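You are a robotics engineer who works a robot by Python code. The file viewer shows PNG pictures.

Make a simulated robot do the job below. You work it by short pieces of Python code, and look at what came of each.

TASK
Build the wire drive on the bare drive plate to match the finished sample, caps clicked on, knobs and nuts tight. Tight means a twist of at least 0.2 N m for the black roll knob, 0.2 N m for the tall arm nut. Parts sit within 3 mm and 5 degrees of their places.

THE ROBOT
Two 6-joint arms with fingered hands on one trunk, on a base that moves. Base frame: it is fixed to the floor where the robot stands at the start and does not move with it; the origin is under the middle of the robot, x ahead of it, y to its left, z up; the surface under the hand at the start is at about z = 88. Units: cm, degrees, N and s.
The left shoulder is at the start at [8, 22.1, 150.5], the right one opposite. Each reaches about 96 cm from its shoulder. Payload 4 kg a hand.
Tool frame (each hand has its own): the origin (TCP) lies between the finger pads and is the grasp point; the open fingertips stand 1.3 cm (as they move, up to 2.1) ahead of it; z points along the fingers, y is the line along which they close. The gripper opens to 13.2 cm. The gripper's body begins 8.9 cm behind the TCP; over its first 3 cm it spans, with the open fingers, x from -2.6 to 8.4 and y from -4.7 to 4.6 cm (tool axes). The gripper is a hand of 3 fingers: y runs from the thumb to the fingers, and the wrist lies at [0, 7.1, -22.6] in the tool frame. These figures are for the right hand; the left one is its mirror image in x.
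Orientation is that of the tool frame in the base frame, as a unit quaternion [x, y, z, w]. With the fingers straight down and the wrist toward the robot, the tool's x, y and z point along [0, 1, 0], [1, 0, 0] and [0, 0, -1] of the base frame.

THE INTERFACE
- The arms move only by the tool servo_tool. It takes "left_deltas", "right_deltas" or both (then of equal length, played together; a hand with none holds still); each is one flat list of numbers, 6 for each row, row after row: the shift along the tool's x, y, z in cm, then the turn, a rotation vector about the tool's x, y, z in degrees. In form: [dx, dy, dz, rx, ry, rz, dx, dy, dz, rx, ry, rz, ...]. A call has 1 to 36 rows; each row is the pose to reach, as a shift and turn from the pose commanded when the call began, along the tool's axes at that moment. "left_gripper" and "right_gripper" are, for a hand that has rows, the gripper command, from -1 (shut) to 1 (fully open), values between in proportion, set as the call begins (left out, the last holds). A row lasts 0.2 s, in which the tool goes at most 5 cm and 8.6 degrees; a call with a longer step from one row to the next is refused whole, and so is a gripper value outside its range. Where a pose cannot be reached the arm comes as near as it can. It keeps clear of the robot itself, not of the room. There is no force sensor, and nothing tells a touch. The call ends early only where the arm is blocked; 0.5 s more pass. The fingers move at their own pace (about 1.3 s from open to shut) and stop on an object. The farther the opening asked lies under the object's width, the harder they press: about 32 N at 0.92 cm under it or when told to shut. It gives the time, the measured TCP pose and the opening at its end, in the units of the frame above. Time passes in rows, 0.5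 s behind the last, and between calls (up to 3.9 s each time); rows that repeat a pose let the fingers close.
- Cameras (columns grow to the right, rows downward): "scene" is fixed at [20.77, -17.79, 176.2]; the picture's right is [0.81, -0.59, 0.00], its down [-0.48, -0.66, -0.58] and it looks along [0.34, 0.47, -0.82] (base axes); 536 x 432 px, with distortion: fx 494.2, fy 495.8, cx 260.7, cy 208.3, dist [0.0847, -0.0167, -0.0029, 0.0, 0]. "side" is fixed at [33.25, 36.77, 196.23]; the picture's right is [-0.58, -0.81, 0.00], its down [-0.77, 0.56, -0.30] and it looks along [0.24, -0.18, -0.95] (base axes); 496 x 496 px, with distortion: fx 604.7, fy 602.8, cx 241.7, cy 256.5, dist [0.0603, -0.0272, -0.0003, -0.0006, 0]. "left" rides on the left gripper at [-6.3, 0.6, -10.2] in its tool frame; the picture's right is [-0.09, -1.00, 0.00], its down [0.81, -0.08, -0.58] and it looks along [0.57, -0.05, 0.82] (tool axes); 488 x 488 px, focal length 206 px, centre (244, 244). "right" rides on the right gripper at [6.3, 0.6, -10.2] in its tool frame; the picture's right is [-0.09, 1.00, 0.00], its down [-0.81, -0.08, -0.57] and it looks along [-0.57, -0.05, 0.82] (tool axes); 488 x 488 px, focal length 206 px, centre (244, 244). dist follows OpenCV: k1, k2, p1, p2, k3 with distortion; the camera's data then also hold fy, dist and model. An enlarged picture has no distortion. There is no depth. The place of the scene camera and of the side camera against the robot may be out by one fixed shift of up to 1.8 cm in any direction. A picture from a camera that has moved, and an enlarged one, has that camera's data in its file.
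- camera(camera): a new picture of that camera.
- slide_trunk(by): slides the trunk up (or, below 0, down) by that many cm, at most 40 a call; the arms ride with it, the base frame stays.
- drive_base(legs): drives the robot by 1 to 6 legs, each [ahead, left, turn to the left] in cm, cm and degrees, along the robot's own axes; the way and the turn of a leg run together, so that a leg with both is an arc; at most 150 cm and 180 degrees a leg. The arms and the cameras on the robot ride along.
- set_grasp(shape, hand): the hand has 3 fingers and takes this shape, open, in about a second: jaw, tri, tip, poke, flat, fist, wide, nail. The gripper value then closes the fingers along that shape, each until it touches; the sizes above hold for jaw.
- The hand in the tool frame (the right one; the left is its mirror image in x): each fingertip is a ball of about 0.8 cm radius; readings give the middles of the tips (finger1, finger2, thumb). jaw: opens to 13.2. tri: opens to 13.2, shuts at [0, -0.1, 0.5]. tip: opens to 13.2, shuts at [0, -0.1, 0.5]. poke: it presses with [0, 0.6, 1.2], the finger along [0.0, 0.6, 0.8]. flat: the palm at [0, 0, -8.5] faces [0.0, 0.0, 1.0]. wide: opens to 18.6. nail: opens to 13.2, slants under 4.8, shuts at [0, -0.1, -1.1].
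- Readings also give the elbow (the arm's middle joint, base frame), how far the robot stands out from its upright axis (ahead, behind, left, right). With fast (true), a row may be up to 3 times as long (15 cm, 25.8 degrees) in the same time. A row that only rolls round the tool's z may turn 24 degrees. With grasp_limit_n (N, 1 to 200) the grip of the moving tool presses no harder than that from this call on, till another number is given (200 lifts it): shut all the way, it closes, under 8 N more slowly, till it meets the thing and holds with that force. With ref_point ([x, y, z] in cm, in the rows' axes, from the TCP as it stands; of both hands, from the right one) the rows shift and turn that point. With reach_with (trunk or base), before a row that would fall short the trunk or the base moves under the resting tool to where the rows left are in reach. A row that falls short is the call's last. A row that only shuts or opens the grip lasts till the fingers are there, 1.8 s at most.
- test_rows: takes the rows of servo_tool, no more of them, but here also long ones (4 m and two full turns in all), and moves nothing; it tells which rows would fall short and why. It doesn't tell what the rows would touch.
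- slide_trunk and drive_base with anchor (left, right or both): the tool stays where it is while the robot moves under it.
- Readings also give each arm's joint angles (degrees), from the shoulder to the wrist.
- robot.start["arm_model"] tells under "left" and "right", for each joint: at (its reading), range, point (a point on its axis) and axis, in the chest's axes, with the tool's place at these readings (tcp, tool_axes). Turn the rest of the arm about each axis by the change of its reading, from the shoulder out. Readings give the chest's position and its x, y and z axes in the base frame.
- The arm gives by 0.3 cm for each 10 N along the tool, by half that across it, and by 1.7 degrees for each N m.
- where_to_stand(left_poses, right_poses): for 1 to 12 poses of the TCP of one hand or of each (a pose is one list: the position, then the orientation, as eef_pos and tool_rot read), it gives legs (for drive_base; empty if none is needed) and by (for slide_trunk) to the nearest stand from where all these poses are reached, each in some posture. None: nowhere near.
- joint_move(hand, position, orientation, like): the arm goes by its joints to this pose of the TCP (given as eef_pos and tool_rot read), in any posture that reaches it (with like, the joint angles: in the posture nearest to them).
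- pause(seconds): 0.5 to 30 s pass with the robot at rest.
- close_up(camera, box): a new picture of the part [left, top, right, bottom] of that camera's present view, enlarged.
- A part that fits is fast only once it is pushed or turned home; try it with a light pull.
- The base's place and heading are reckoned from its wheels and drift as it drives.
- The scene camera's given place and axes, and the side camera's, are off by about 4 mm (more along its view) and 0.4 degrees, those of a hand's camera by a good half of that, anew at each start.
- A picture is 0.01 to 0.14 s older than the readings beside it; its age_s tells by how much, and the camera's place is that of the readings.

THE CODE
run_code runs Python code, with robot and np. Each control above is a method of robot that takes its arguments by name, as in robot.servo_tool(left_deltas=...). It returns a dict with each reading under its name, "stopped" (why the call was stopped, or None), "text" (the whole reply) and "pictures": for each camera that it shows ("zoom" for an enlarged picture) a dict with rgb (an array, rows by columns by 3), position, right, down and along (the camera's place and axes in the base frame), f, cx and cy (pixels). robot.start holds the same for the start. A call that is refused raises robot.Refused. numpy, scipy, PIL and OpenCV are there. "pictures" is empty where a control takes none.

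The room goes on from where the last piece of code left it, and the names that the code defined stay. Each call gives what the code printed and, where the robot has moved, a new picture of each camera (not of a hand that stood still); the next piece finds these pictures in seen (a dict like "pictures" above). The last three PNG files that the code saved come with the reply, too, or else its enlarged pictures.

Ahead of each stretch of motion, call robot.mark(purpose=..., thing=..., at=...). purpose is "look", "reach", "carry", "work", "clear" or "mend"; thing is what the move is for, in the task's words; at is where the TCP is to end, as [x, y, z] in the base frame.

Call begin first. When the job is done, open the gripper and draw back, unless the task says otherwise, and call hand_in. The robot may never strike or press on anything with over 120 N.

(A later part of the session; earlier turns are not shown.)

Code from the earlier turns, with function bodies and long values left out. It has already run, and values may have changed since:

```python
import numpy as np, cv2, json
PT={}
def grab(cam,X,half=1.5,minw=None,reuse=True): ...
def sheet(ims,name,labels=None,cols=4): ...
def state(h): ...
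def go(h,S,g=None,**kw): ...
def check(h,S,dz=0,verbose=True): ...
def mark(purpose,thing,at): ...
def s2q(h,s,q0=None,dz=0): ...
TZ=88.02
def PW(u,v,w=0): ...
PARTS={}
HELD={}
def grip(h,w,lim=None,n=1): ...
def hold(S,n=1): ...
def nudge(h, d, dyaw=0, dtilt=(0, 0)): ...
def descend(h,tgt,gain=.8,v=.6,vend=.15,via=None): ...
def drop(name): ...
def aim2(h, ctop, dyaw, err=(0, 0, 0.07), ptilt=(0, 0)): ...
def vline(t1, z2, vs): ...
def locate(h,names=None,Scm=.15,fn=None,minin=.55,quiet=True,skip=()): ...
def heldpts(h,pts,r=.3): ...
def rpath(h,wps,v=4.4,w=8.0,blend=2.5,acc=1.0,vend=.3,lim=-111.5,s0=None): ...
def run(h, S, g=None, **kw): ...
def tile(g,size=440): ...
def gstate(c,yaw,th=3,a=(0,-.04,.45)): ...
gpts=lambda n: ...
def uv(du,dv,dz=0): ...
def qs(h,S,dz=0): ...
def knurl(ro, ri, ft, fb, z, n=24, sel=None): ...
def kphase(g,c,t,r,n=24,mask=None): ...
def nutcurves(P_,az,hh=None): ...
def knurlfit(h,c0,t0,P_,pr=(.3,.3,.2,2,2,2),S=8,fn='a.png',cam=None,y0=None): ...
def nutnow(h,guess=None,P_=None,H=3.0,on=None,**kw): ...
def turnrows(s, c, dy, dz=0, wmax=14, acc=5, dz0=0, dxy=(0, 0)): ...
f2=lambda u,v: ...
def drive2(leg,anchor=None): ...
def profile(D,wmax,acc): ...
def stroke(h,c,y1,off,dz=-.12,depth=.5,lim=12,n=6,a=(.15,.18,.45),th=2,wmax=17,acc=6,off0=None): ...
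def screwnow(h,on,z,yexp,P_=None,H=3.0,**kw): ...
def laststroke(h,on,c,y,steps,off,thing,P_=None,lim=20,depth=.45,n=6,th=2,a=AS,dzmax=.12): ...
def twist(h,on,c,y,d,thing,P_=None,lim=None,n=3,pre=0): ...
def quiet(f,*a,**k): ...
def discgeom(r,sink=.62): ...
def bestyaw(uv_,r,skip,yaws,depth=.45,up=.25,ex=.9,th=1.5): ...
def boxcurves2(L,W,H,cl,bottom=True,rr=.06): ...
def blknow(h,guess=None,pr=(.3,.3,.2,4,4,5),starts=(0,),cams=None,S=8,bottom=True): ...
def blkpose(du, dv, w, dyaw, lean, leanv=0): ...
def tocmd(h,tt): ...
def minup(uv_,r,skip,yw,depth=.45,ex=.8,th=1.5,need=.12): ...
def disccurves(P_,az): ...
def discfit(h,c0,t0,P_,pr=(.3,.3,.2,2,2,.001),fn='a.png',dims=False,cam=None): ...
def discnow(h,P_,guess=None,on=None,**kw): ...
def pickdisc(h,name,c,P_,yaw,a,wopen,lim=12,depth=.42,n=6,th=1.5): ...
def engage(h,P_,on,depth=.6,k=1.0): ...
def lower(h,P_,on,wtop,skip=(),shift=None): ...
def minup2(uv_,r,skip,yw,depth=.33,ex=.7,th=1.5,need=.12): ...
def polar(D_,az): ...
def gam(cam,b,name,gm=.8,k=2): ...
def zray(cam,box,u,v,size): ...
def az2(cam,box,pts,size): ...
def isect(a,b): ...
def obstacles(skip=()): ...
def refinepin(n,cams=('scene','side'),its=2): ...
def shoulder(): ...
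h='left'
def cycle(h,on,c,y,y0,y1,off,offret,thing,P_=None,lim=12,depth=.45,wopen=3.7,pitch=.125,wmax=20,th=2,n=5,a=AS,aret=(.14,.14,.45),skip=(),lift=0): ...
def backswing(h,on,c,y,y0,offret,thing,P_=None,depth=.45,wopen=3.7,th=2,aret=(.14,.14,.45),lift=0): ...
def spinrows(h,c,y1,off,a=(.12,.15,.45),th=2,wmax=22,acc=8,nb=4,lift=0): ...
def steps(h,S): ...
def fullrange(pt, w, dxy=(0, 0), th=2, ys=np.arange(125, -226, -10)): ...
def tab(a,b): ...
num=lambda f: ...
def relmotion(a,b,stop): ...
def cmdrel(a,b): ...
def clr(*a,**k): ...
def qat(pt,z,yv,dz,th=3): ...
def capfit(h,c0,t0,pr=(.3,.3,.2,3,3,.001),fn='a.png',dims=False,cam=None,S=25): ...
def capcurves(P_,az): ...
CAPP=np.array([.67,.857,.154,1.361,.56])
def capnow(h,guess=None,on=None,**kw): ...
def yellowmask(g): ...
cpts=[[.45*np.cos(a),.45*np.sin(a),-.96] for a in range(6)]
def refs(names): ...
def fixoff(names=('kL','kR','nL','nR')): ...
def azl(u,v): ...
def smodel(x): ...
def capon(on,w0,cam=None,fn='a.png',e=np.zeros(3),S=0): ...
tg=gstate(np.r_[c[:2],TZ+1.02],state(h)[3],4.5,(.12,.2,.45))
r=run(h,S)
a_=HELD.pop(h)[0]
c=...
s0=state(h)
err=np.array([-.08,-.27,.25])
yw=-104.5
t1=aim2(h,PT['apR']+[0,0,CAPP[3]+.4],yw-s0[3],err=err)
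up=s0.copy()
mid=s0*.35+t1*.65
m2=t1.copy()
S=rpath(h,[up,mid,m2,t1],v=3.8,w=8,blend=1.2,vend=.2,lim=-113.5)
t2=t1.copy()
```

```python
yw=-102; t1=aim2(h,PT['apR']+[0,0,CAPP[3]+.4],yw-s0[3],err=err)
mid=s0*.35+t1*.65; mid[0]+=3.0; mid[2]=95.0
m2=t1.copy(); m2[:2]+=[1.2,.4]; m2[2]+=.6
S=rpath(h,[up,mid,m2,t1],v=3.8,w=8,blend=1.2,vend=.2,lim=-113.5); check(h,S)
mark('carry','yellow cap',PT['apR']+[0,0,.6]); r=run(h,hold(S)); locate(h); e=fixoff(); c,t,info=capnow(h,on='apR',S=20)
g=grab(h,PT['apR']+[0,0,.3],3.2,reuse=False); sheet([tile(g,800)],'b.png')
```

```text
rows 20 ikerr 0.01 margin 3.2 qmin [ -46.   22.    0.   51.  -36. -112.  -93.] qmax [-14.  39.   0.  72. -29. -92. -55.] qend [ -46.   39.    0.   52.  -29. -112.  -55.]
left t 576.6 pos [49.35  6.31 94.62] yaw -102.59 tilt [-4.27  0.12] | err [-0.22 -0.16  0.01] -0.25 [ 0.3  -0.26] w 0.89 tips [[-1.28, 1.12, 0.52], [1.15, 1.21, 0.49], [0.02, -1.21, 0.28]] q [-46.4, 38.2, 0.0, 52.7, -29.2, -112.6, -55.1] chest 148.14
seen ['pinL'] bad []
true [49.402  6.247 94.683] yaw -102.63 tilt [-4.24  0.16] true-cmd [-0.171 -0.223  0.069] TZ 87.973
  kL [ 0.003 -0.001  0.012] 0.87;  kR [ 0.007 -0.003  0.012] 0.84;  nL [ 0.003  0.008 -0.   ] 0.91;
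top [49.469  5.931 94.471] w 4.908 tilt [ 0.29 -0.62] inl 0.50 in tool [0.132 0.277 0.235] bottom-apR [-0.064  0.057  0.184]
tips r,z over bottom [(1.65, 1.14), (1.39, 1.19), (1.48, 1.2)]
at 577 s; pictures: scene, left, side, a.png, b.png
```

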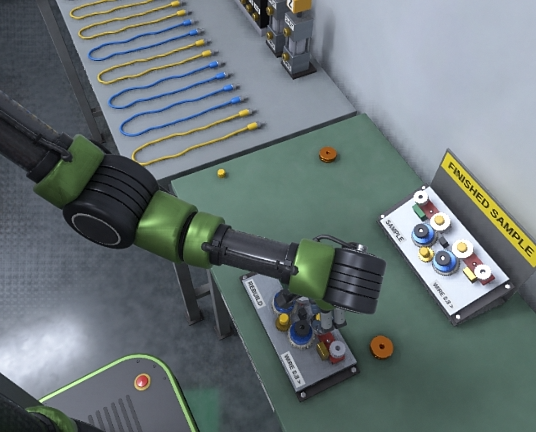

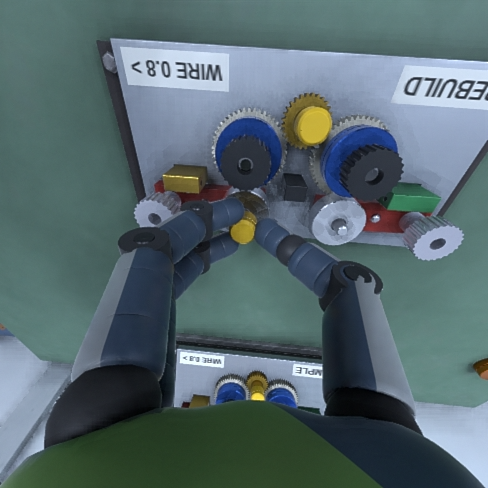

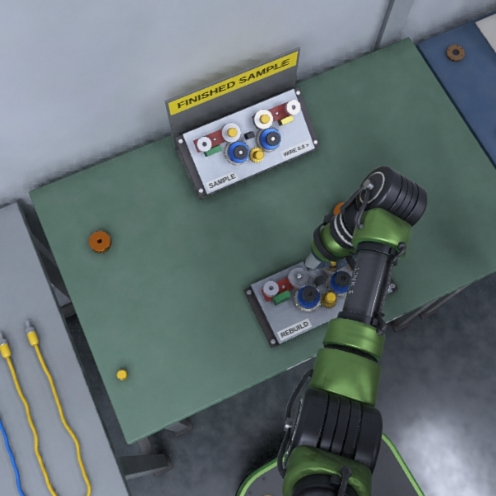

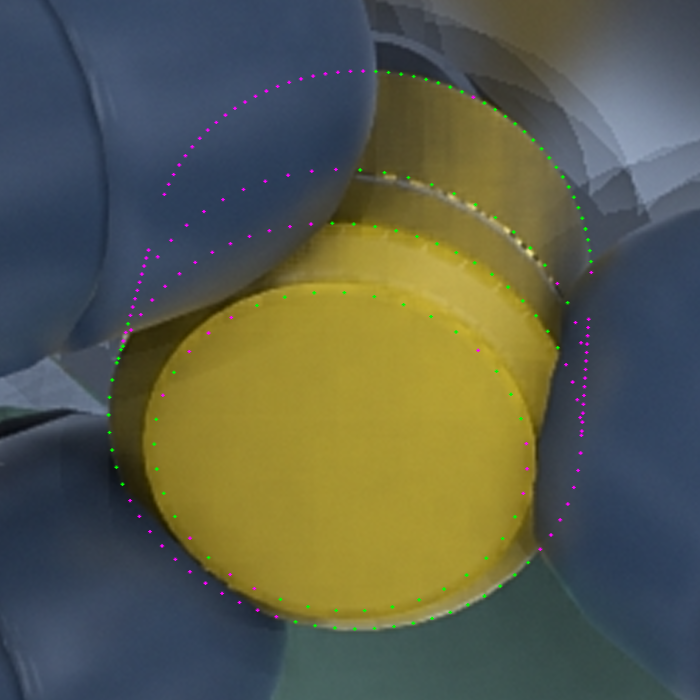

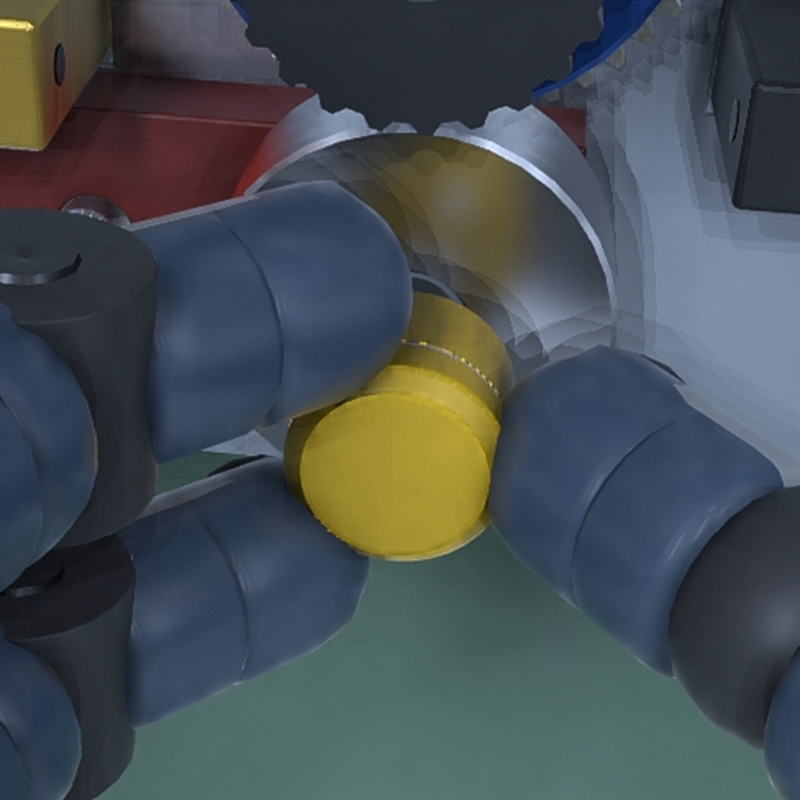

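```python
t1=nudge(h,[.07,-.065,-.04]); S=np.vstack([t1,vline(t1,t1[2]-.66,[.15,.2,.2])])
r=go(h,S); locate(h); e=fixoff(('kL','kR','nL')); c,t,info=capnow(h,on='apR',S=15)
```

```text
left t 577.9 pos [49.33  6.15 93.92] yaw -102.70 tilt [-4.27  0.12] | err [-0.31 -0.26  0.01] -0.36 [ 0.3  -0.25] w 0.89 tips [[-1.28, 1.12, 0.52], [1.15, 1.21, 0.49], [0.02, -1.21, 0.28]] q [-46.4, 38.6, 0.0, 50.8, -28.9, -111.3, -54.4] chest 148.13
seen ['pinL'] bad []
true [49.456  6.189 94.02 ] yaw -102.69 tilt [-4.28  0.25] true-cmd [-0.189 -0.215  0.106] TZ 87.973
  kL [-0.     0.015  0.005] 0.86;  kR [-0.     0.012  0.016] 0.84;  nL [ 0.005  0.022 -0.014] 0.90;
top [49.525  5.875 93.806] w 4.243 tilt [ 0.25 -0.56] inl 0.47 in tool [0.134 0.275 0.237] bottom-apR [-0.009 -0.001 -0.481]
tips r,z over bottom [(1.66, 1.14), (1.39, 1.19), (1.48, 1.2)]
at 578 s; pictures: scene, left, side, a.png
```

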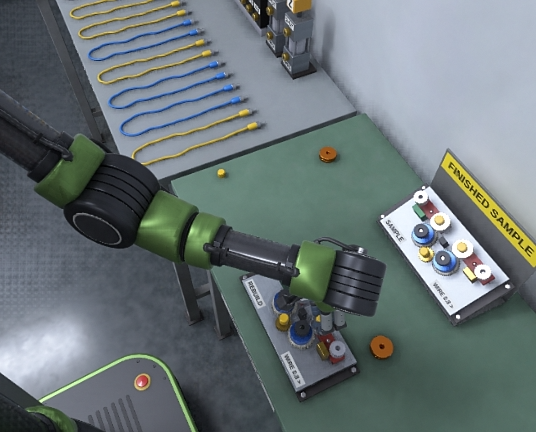

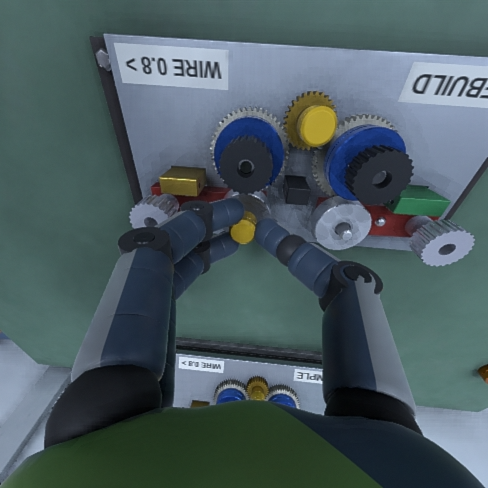

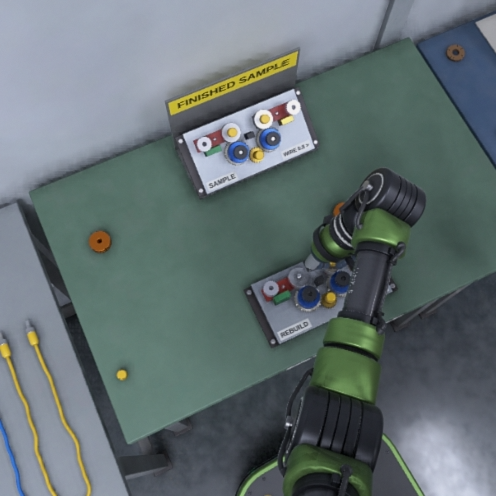

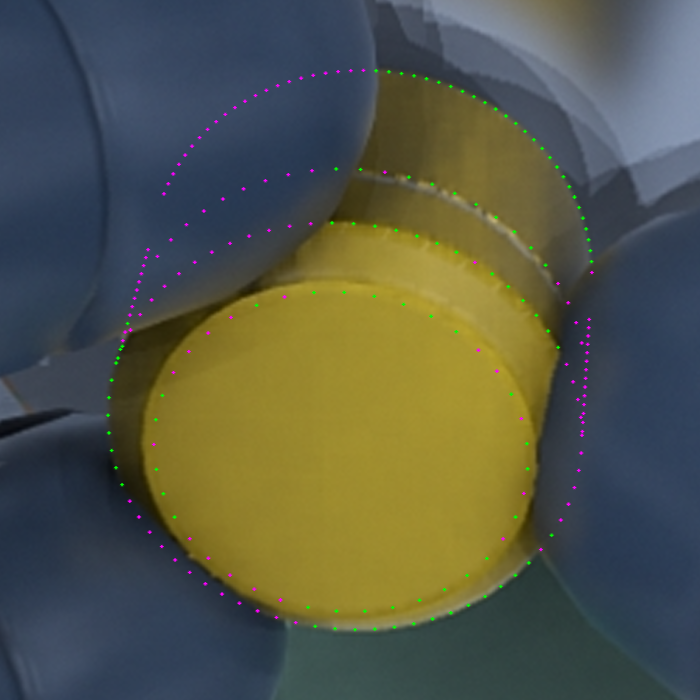

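```python
mark('work','yellow cap',PT['apR']+[0,0,.6]); s=state(h)
S=np.array([s-[0,0,d,0,0,0] for d in(.15,.3,.45,.58,.7,.8,.8)])
r=go(h,S,0,grasp_limit_n=15); locate(h); e=fixoff(('kL','kR','nL')); capon('apR',3.85,e=e,fn='b.png'); c,t,info=capnow(h,(np.r_[PT['apR'][:2],PW(0,0,3.85)[2]],np.zeros(2)),on='apR',S=20,pr=(.1,.1,.3,1,1,.001))
```

```text
left t 579.7 pos [49.62  6.13 93.54] yaw -102.59 tilt [-4.38  0.13] | err [-0.02 -0.27  0.43] -0.25 [ 0.18 -0.25] w 0.96 tips [[-1.2, 0.89, 0.55], [1.07, 1.11, 0.4], [0.02, -1.21, 0.28]] q [-46.4, 39.0, 0.0, 49.2, -28.7, -110.3, -53.7] chest 148.31
seen ['pinL'] bad []
true [49.464  6.132 93.548] yaw -102.61 tilt [-4.35  0.1 ] true-cmd [-0.18  -0.27   0.435] TZ 87.973
  kL [0.007 0.006 0.03 ] 0.82;  kR [0.009 0.004 0.039] 0.85;  nL [0.011 0.016 0.013] 0.90;
left apR cap top w 3.889 off [-0.01  -0.064] inl 0.43
top [49.551  5.817 93.462] w 3.899 tilt [ 0.24 -0.76] inl 0.44 in tool [0.153 0.282 0.11 ] bottom-apR [ 0.021 -0.059 -0.824]
tips r,z over bottom [(1.5, 0.97), (1.25, 1.14), (1.48, 1.07)]
at 580 s; pictures: scene, left, side, b.png, a.png
```

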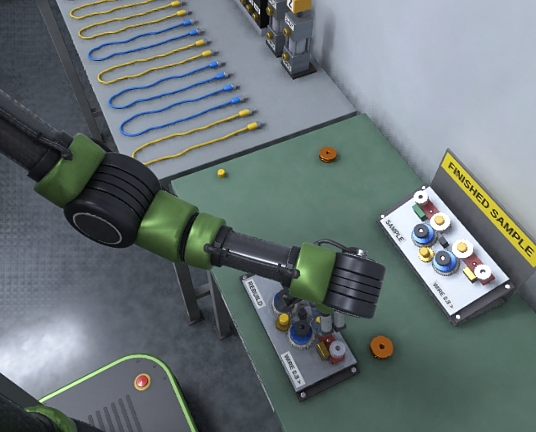

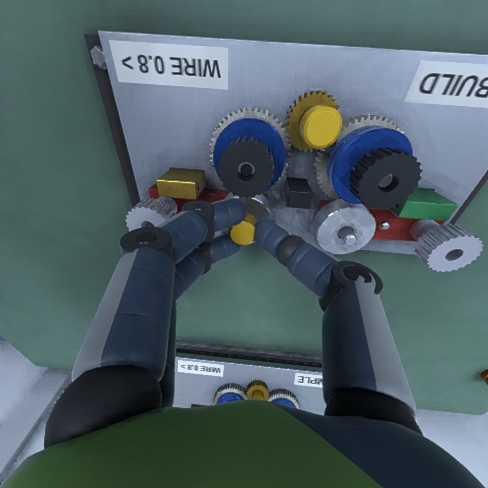

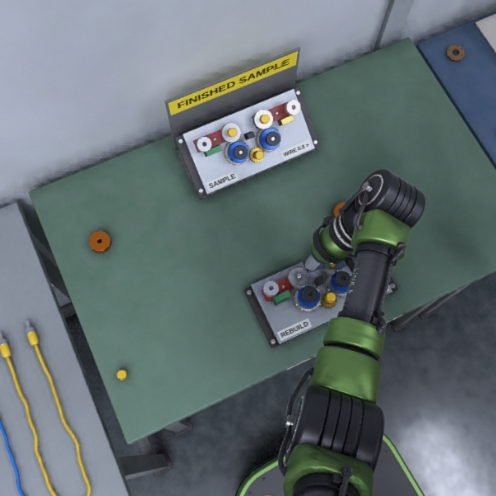

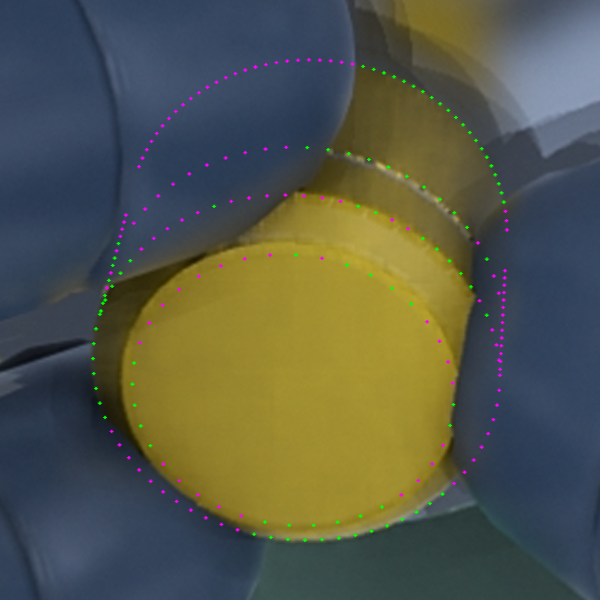

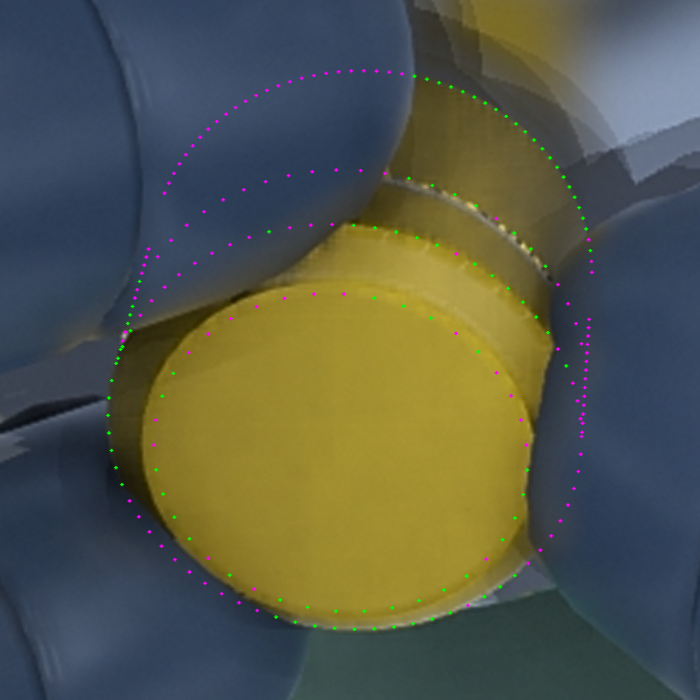

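```python
s=state(h); S=np.array([s+[0,.04,-d,0,0,0] for d in(0,0,.12,.24,.34,.34)])
r=go(h,S,0,grasp_limit_n=24); locate(h); e=fixoff(('kL','kR','nL')); capon('apR',3.85,e=e,fn='b.png'); c,t,info=capnow(h,(np.r_[PT['apR'][:2],PW(0,0,3.85)[2]],np.zeros(2)),on='apR',S=20,pr=(.1,.1,.3,1,1,.001))
```

```text
left t 580.9 pos [49.45  6.21 93.21] yaw -102.59 tilt [-4.38  0.13] | err [-0.19 -0.23  0.44] -0.25 [ 0.18 -0.25] w 1.05 tips [[-1.24, 0.91, 0.47], [1.07, 1.11, 0.4], [-0.01, -1.16, 0.12]] q [-46.3, 39.0, 0.0, 48.9, -28.7, -110.0, -53.6] chest 148.26
seen ['pinL'] bad []
true [49.489  6.232 93.317] yaw -102.61 tilt [-4.3   0.09] true-cmd [-0.156 -0.211  0.543] TZ 87.973
  kL [ 0.023  0.019 -0.024] 0.86;  kR [ 0.024  0.019 -0.047] 0.85;  nL [ 0.027  0.027 -0.037] 0.91;
left apR cap top w 3.798 off [-0.008 -0.032] inl 0.37
top [49.563  5.86  93.308] w 3.745 tilt [ 0.51 -0.9 ] inl 0.39 in tool [0.154 0.345 0.037] bottom-apR [ 0.037 -0.009 -0.978]
tips r,z over bottom [(1.52, 0.98), (1.21, 1.07), (1.5, 1.15)]
at 581 s; pictures: scene, side, b.png, a.png
```

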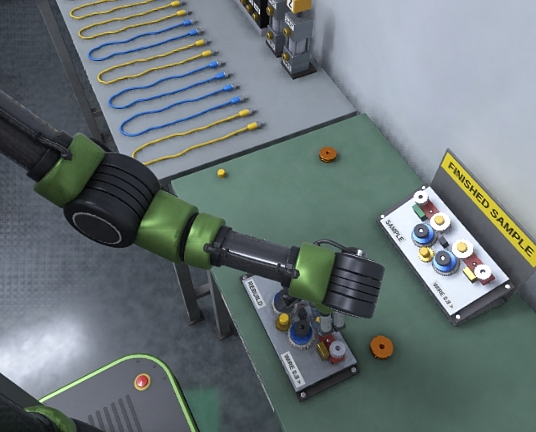

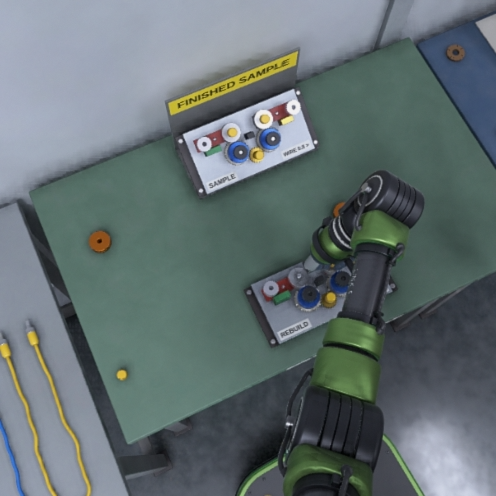

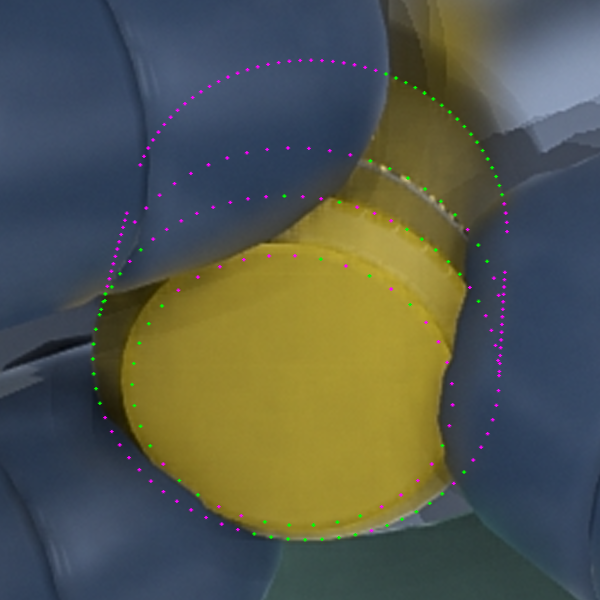

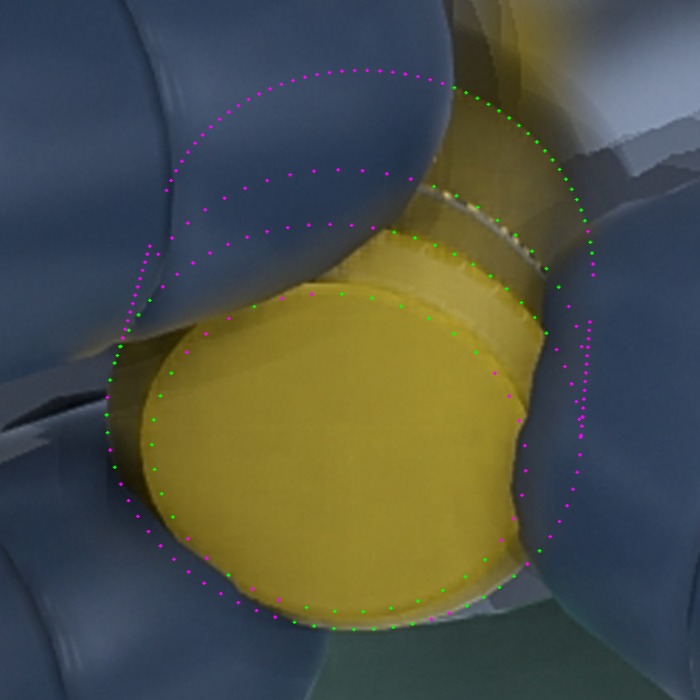

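```python
s=state(h); S=np.array([s+[0,0,d,0,0,0] for d in(.2,.4,.45,.6,.75,.9,.95)])
r=go(h,S,0,grasp_limit_n=7); locate(h); e=fixoff(('kL','kR','nL')); capon('apR',3.85,e=e,fn='b.png'); c,t,info=capnow(h,(np.r_[PT['apR'][:2],PW(0,0,3.85)[2]],np.zeros(2)),on='apR',S=30,pr=(.1,.1,.3,1,1,.001))
```

```text
left t 582.6 pos [49.49  6.24 93.59] yaw -102.59 tilt [-4.26  0.23] | err [-0.15 -0.2  -0.13] -0.25 [ 0.31 -0.14] w 0.87 tips [[-1.19, 1.02, 0.46], [1.14, 1.24, 0.47], [0.08, -1.3, 0.29]] q [-46.5, 38.5, 0.0, 50.5, -28.8, -110.9, -54.1] chest 148.19
seen ['pinL'] bad []
true [49.494  6.219 93.552] yaw -102.59 tilt [-4.22  0.22] true-cmd [-0.149 -0.223 -0.171] TZ 87.973
  kL [ 0.056  0.031 -0.012] 0.86;  kR [ 0.063  0.03  -0.016] 0.84;  nL [ 0.054  0.045 -0.028] 0.91;
left apR cap top w 3.768 off [ 0.013 -0.012] inl 0.44
top [49.621  5.9   93.31 ] w 3.747 tilt [-0.11  0.25] inl 0.45 in tool [0.19  0.265 0.264] bottom-apR [ 0.068  0.016 -0.976]
tips r,z over bottom [(1.58, 1.2), (1.37, 1.24), (1.56, 1.22)]
at 583 s; pictures: scene, side, b.png, a.png
```

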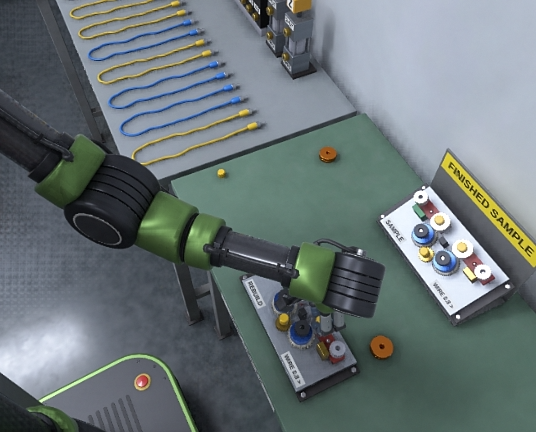

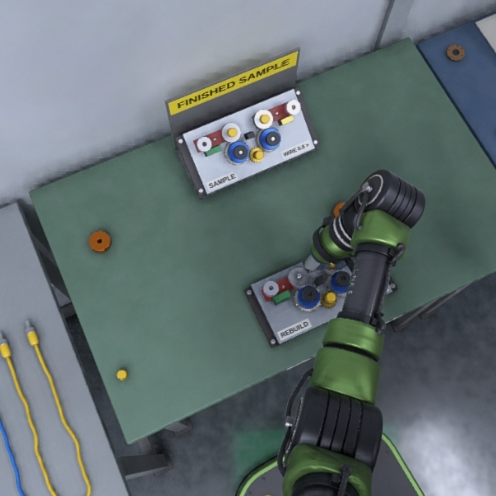

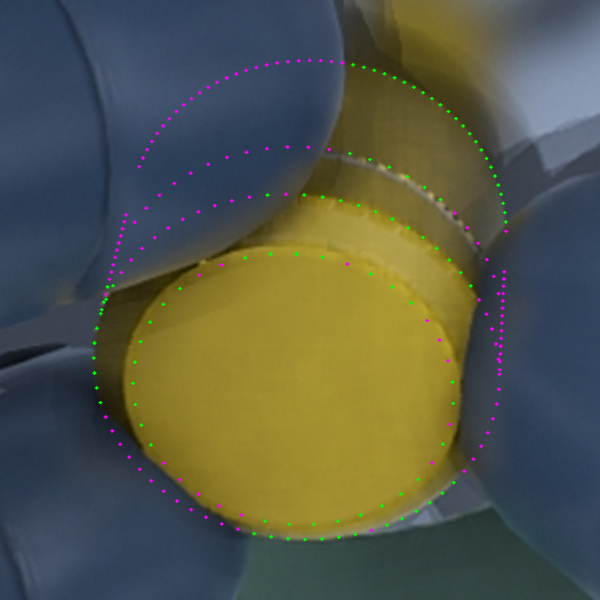

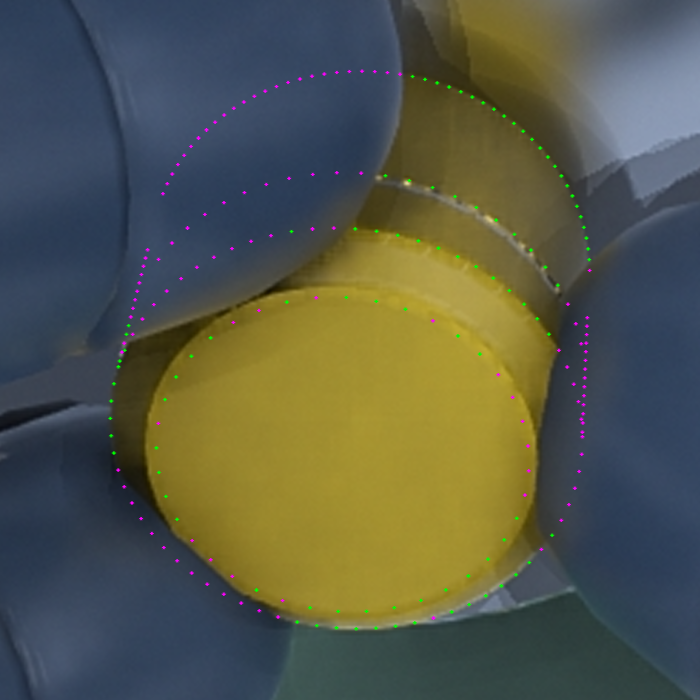

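```python
PARTS['cap2']=dict(c=np.r_[PT['apR'][:2],PW(0,0,2.43)[2]])
mark('clear','yellow cap',state(h)[:3]); grip(h,1.9,200,n=1); HELD.pop(h,None)
locate(h); e=fixoff(('kL','kR','nL')); capon('apR',3.8,e=e,fn='b.png')
s0=state(h); yw=-112; err=np.array([-.08,-.22,.25])
tg=gstate(np.r_[PT['cap3'][:2],TZ+3.2],yw,4.5,(.1,.2,.45)); t1=tg.copy(); t1[:3]-=err
up=s0.copy(); up[2]=95.7; m1=up.copy(); m1[:2]+=[3.5,2.5]; m1[2]=96.0; mid=s0*.5+t1*.5; mid[0]+=3; mid[2]=95.8
S=rpath(h,[up,m1,mid,t1],v=4.4,blend=1.2,vend=.3,lim=-113.5); check(h,S); print(clr(h,S+np.r_[err*.6,0,0,0],2.2,w0=1.9,skip=('cap2','arm2'),top=5)); print(S[:9].round(1))
```

```text
left t 583.8 pos [49.36  6.15 93.72] yaw -102.70 tilt [-4.26  0.23] | err [-0.28 -0.29 -0.  ] -0.36 [ 0.31 -0.14] w 1.75 tips [[-1.24, 1.77, 0.53], [1.19, 1.64, 0.57], [0.06, -1.73, 0.43]] q [-46.5, 38.5, 0.0, 50.6, -28.8, -111.1, -54.2] chest 148.29
seen ['pinL'] bad []
true [49.364  6.174 93.775] yaw -102.71 tilt [-4.2   0.23] true-cmd [-0.278 -0.269  0.052] TZ 87.973
  kL [ 0.009 -0.011  0.011] 0.85;  kR [ 0.007 -0.013  0.009] 0.86;  nL [ 0.015 -0.008  0.003] 0.92;
left apR cap top w 3.777 off [ 0.002 -0.023] inl 0.85
rows 20 ikerr 0.01 margin 1.8 qmin [ -46.    7.    0.   51.  -37. -113. -107.] qmax [ -1.  39.   0.  94. -29. -91. -55.] qend [  -1.    7.    0.   94.  -34.  -91. -107.]
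clear [(0.76, 'knob2', (0, 29)), (1.04, 'cap3', (17, 44)), (1.21, 'roller1', (0, 44)), (1.31, 'nut2', (5, 29)), (1.58, 'blue1', (0, 29))]
[[  49.6    6.4   94.4 -102.3   -4.6    0.4]
 [  50.2    6.8   95.7 -102.3   -4.6    0.4]
 [  52.2    8.3   95.9 -102.3   -4.6    0.4]
 [  53.5   11.4   96.  -103.    -4.5    0.5]
 [  54.    15.5   95.9 -104.1   -4.5    0.6]
 [  54.5   19.7   95.9 -105.2   -4.4    0.8]
 [  55.    23.5   95.8 -106.2   -4.4    0.9]
 [  55.5   27.1   95.8 -107.1   -4.4    1. ]
 [  55.5   30.4   95.1 -107.9   -4.3    1.1]]
at 584 s; pictures: scene, left, side, b.png
```

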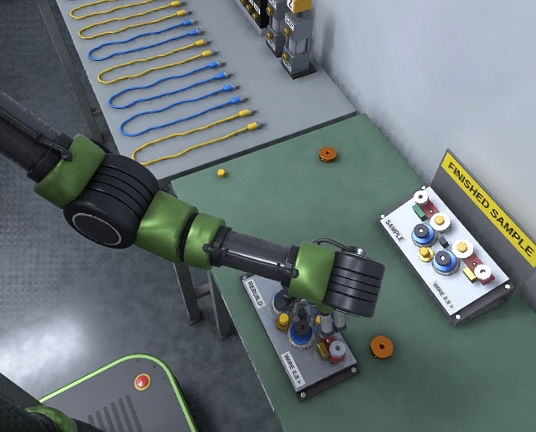

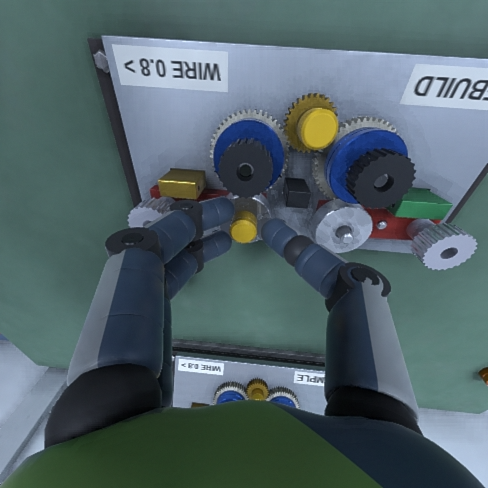

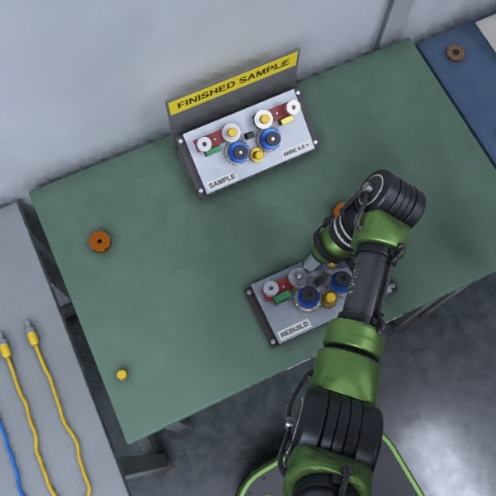

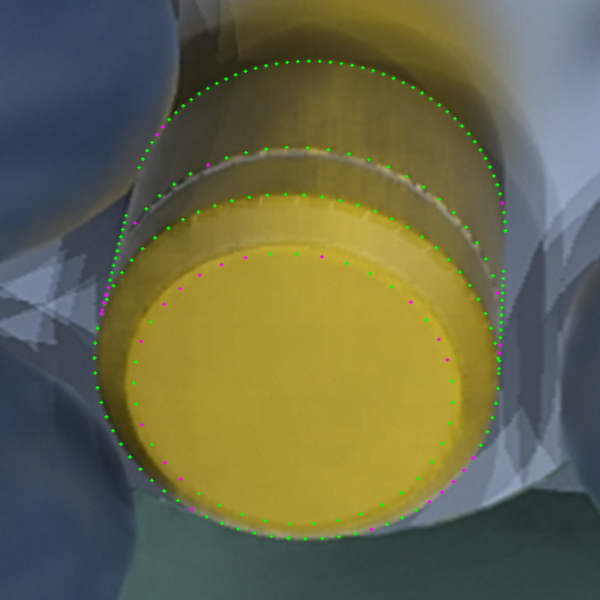

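```python
S2=np.vstack([S[0],np.r_[S[0,:2],95.3,S[0,3:]],np.r_[S[1,:2]+[.3,.2],95.9,S[1,3:]],S[2:]]); print(clr(h,S2+np.r_[err*.6,0,0,0],2.2,w0=1.9,skip=('arm2',),top=5))
mark('reach','yellow cap',PT['cap3']); r=run(h,hold(S2),2.2); locate(h)
c,t,info=capnow(h,(np.r_[PT['cap3'][:2],TZ+1.361],np.zeros(2)),S=20,pr=(.3,.3,.01,.1,.1,.001)); HELD.pop(h)
```

```text
clear [(0.44, 'cap2', (0, 14)), (0.76, 'knob2', (0, 29)), (1.04, 'cap3', (18, 44)), (1.21, 'roller1', (0, 44)), (1.31, 'nut2', (6, 29))]
left t 588.3 pos [55.34 47.8  91.63] yaw -112.10 tilt [-3.91  1.57] | err [-0.11 -0.33  0.28] -0.10 [ 0.26 -0.11] w 2.17 tips [[-1.2, 1.86, 0.49], [1.24, 1.92, 0.53], [0.05, -2.02, 0.36]] q [-2.3, 6.2, 0.0, 95.9, -34.7, -92.4, -107.3] chest 148.27
seen ['orange2', 'cap3'] bad []
true [55.385 47.803 91.691] yaw -112.09 tilt [-3.96  1.55] true-cmd [-0.059 -0.322  0.333] TZ 87.973
top [55.397 47.635 89.332] w -0.231 tilt [-0.01 -0.  ] inl 0.91 in tool [ 0.073 -0.025  2.364] 
tips r,z over bottom [(2.16, 3.37), (2.15, 3.34), (2.14, 3.21)]
at 588 s; pictures: scene, left, side, a.png
```

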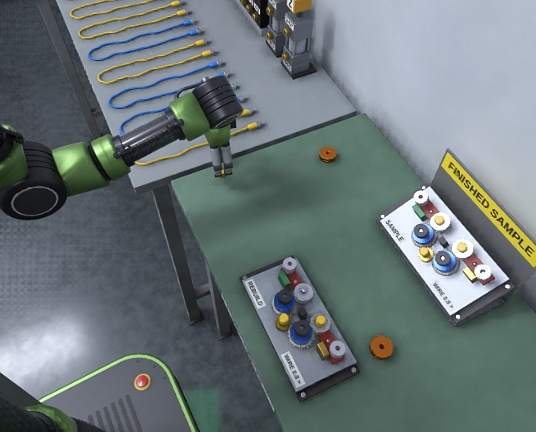

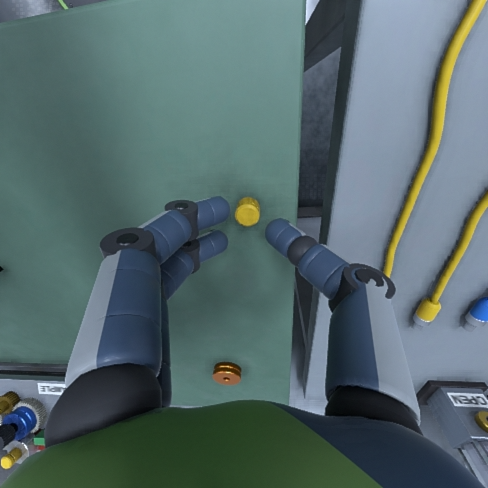

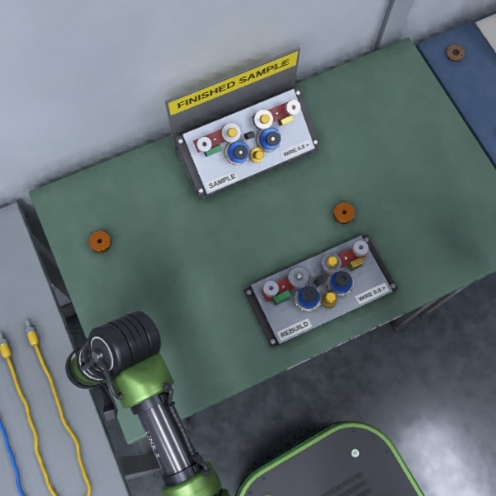

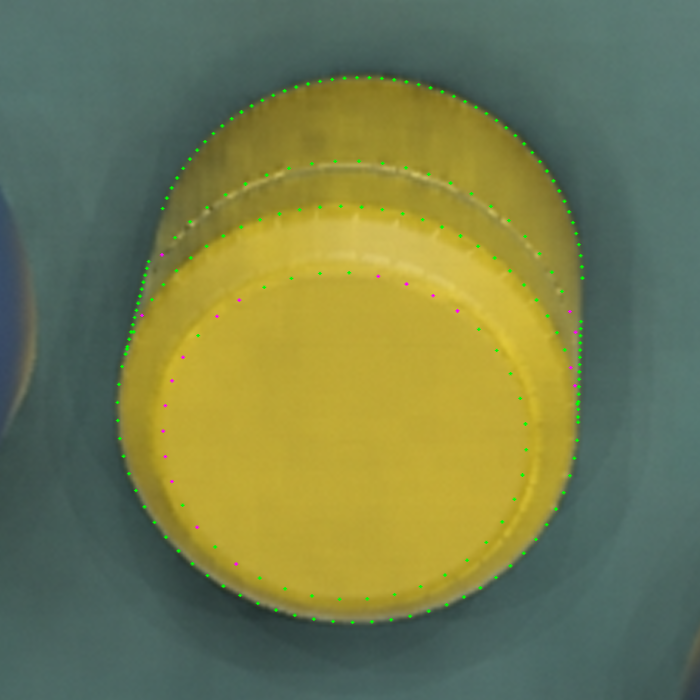

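```python
tg=gstate(np.r_[c[:2],TZ+1.02],state(h)[3],4.5,(.12,.2,.45)); S=descend(h,tg,gain=1,v=.7,via=state(h)[2]-.5); check(h,S)
r=run(h,S); assert r is not None and not r.get('stopped'); p,R=locate(h); c,t,info=capnow(h,(c,np.zeros(2)),S=12,pr=(.3,.3,.03,.5,.5,.001),fn=None); a_=HELD.pop(h)[0]
if np.linalg.norm(a_[:2]-[.12,.22])<.2:
    grip(h,0,8,n=6); drop('cap3'); p,R=locate(h); c,t,info=capnow(h,(c,np.zeros(2)),S=25)
```

```text
rows 6 ikerr 0.01 margin 24.2 qmin [  -1.    6.    0.   91.  -34.  -91. -107.] qmax [  -1.    7.    0.   94.  -34.  -88. -106.] qend [  -1.    6.    0.   91.  -34.  -88. -106.]
left t 589.7 pos [55.51 48.05 89.54] yaw -112.10 tilt [-3.91  1.57] | err [ 0.08 -0.17  0.45] -0.10 [ 0.26 -0.11] w 2.16 tips [[-1.2, 1.86, 0.49], [1.24, 1.92, 0.53], [0.05, -2.02, 0.36]] q [-2.1, 6.0, 0.0, 92.5, -34.7, -89.4, -105.5] chest 148.27
seen ['cap3'] bad []
true [55.453 48.044 89.637] yaw -112.08 tilt [-3.92  1.52] true-cmd [ 0.02  -0.176  0.543] TZ 87.972
top [55.397 47.639 89.347] w -0.215 tilt [-0.02  0.24] inl 0.89 in tool [0.1   0.374 0.319] 
tips r,z over bottom [(1.98, 1.29), (1.93, 1.27), (2.39, 1.15)]
left t 591.9 pos [55.49 48.09 89.55] yaw -112.10 tilt [-3.91  1.57] | err [ 0.06 -0.13  0.45] -0.10 [ 0.26 -0.11] w 0.81 tips [[-1.22, 1.06, 0.51], [1.29, 0.91, 0.57], [0.01, -1.33, 0.31]] q [-2.1, 6.0, 0.0, 92.5, -34.7, -89.3, -105.4] chest 148.27
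seen [] bad []
true [55.505 48.07  89.585] yaw -112.13 tilt [-3.92  1.57] true-cmd [ 0.072 -0.149  0.491] TZ 87.972
top [55.439 47.847 89.372] w -0.189 tilt [-0.1   0.37] inl 0.53 in tool [0.023 0.215 0.23 ] 
tips r,z over bottom [(1.51, 1.13), (1.46, 1.08), (1.54, 1.17)]
at 592 s; pictures: scene, left, side, a.png
```

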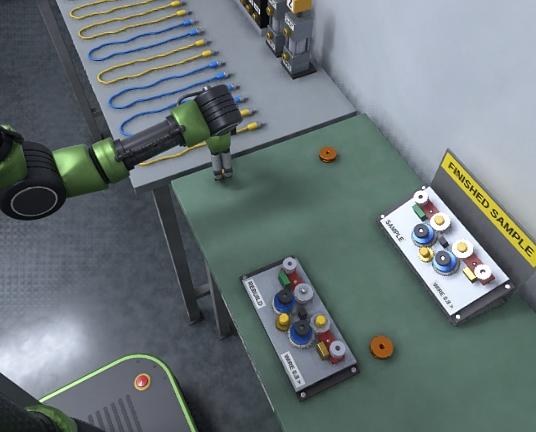

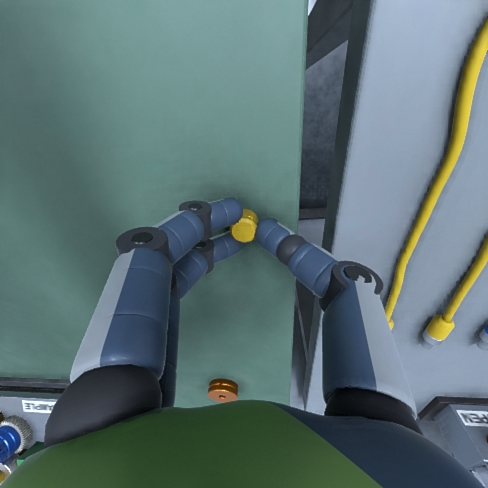

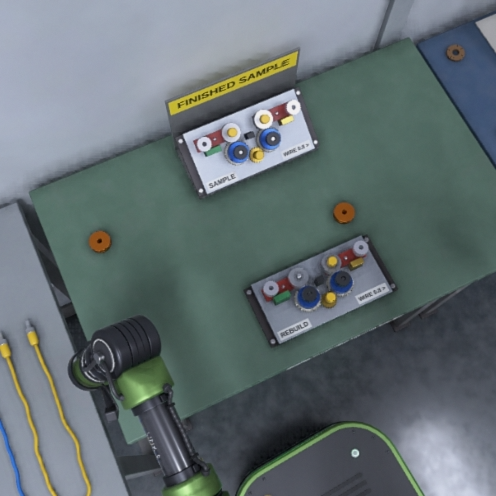

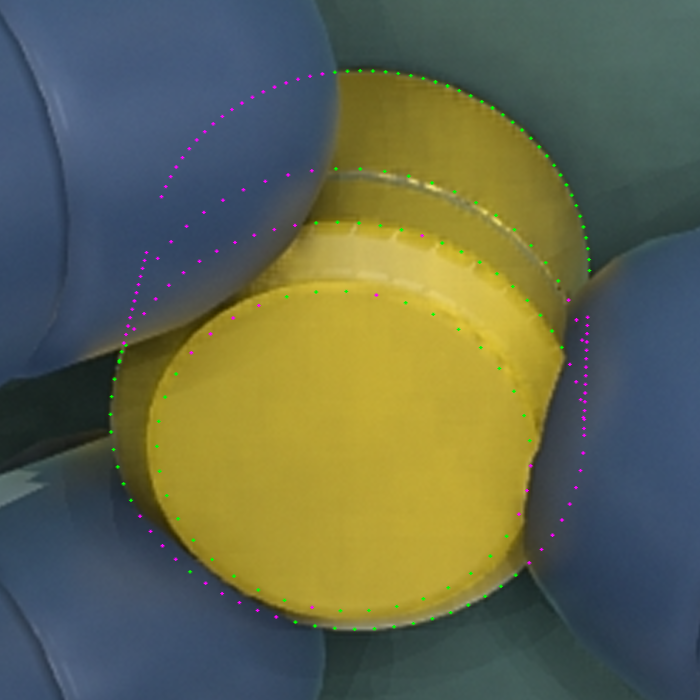

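```python
s0=state(h); err=np.array([-.15,-.22,.15])
for yw in(-102,-106,-110,-114,-118):
    t1=aim2(h,PT['apL']+[0,0,CAPP[3]+.4],yw-s0[3],err=err); t2=t1.copy(); t2[2]-=1.55; t3=t1.copy(); t3[2]-=1.3
    print(yw,clr(h,np.array([t2])+np.r_[err,0,0,0],.8,skip=('arm1','roller2','blue2'),top=2),clr(h,np.array([t3])+np.r_[err,0,0,0],1.7,skip=('arm1','roller2','blue2'),top=2),s2q(h,t1)[0][5].round(1))
```

```text
-102 clear [(0.32, 'nut2', (0, 39)), (0.73, 'knob1', (0, 29))] clear [(0.26, 'nut2', (0, 39)), (0.9, 'knob1', (0, 29))] -114.8
-106 clear [(0.35, 'nut2', (0, 39)), (0.64, 'knob1', (0, 29))] clear [(0.29, 'nut2', (0, 39)), (0.77, 'knob1', (0, 29))] -113.1
-110 clear [(0.41, 'nut2', (0, 39)), (0.56, 'knob1', (0, 29))] clear [(0.35, 'nut2', (0, 39)), (0.65, 'knob1', (0, 29))] -111.3
-114 clear [(0.48, 'knob1', (0, 28)), (0.5, 'nut2', (0, 39))] clear [(0.44, 'nut2', (0, 39)), (0.53, 'knob1', (0, 29))] -109.5
-118 clear [(0.39, 'knob1', (0, 28)), (0.61, 'nut2', (0, 39))] clear [(0.42, 'knob1', (0, 29)), (0.55, 'nut2', (0, 39))] -107.6
at 592 s; pictures: none, as the robot has not moved
```

```python
yw=-114; t1=aim2(h,PT['apL']+[0,0,CAPP[3]+.4],yw-s0[3],err=err)
up=s0.copy(); up[2]+=1.5; up[1]-=.2
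mid=s0*.2+t1*.8; mid[0]=55.6; mid[2]=95.6
m2=t1.copy(); m2[:2]+=[1.3,.3]; m2[2]+=.8
S=rpath(h,[up,mid,m2,t1],v=3.8,w=8,blend=1.2,vend=.2,lim=-113.5); check(h,S); f=clr(h,S[2:]+np.r_[err,0,0,0],.8,held=heldpts(h,cpts,.4),top=5); print(f)
mark('carry','yellow cap',PT['apL']+[0,0,.6]); r=run(h,hold(S)); locate(h); e=fixoff(); c,t,info=capnow(h,on='apL',S=20)
```

```text
rows 21 ikerr 0.01 margin 5.5 qmin [ -41.    6.    0.   68.  -37. -109. -106.] qmax [ -1.  30.   0.  93. -34. -89. -74.] qend [ -41.   29.    0.   68.  -35. -109.  -74.]
clear [(0.49, 'arm1', (18, 57)), (0.59, 'knob1', (18, 29)), (0.93, 'nut2', (11, 56)), (1.38, 'roller2', (18, 53)), (1.6, 'shaftL', (18, 29))]
left t 596.4 pos [50.89 12.63 95.1 ] yaw -114.44 tilt [-3.72  1.27] | err [-0.22 -0.16  0.34] -0.30 [ 0.05 -0.06] w 0.74 tips [[-1.22, 1.06, 0.51], [1.29, 0.91, 0.57], [0.0, -1.31, 0.41]] q [-41.9, 28.7, 0.0, 69.2, -35.0, -110.3, -74.2] chest 148.14
seen ['pinL', 'pinR'] bad [('pinL', np.float64(0.037))]
true [50.871 12.664 95.115] yaw -114.43 tilt [-3.65  1.28] true-cmd [-0.234 -0.124  0.358] TZ 87.972
  kL [-0.027  0.104  0.135] 0.83;  kR [-0.027  0.1    0.131] 0.84;  nL [-0.028  0.104  0.137] 0.97;  nR [-0.028  0.099  0.125] 0.91;
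top [50.837 12.488 94.855] w 5.294 tilt [-2.48  1.04] inl 0.46 in tool [0.04  0.157 0.271] bottom-apL [-0.072  0.082  0.564]
tips r,z over bottom [(1.55, 1.13), (1.46, 1.08), (1.46, 1.19)]
at 596 s; pictures: scene, left, side, a.png
```

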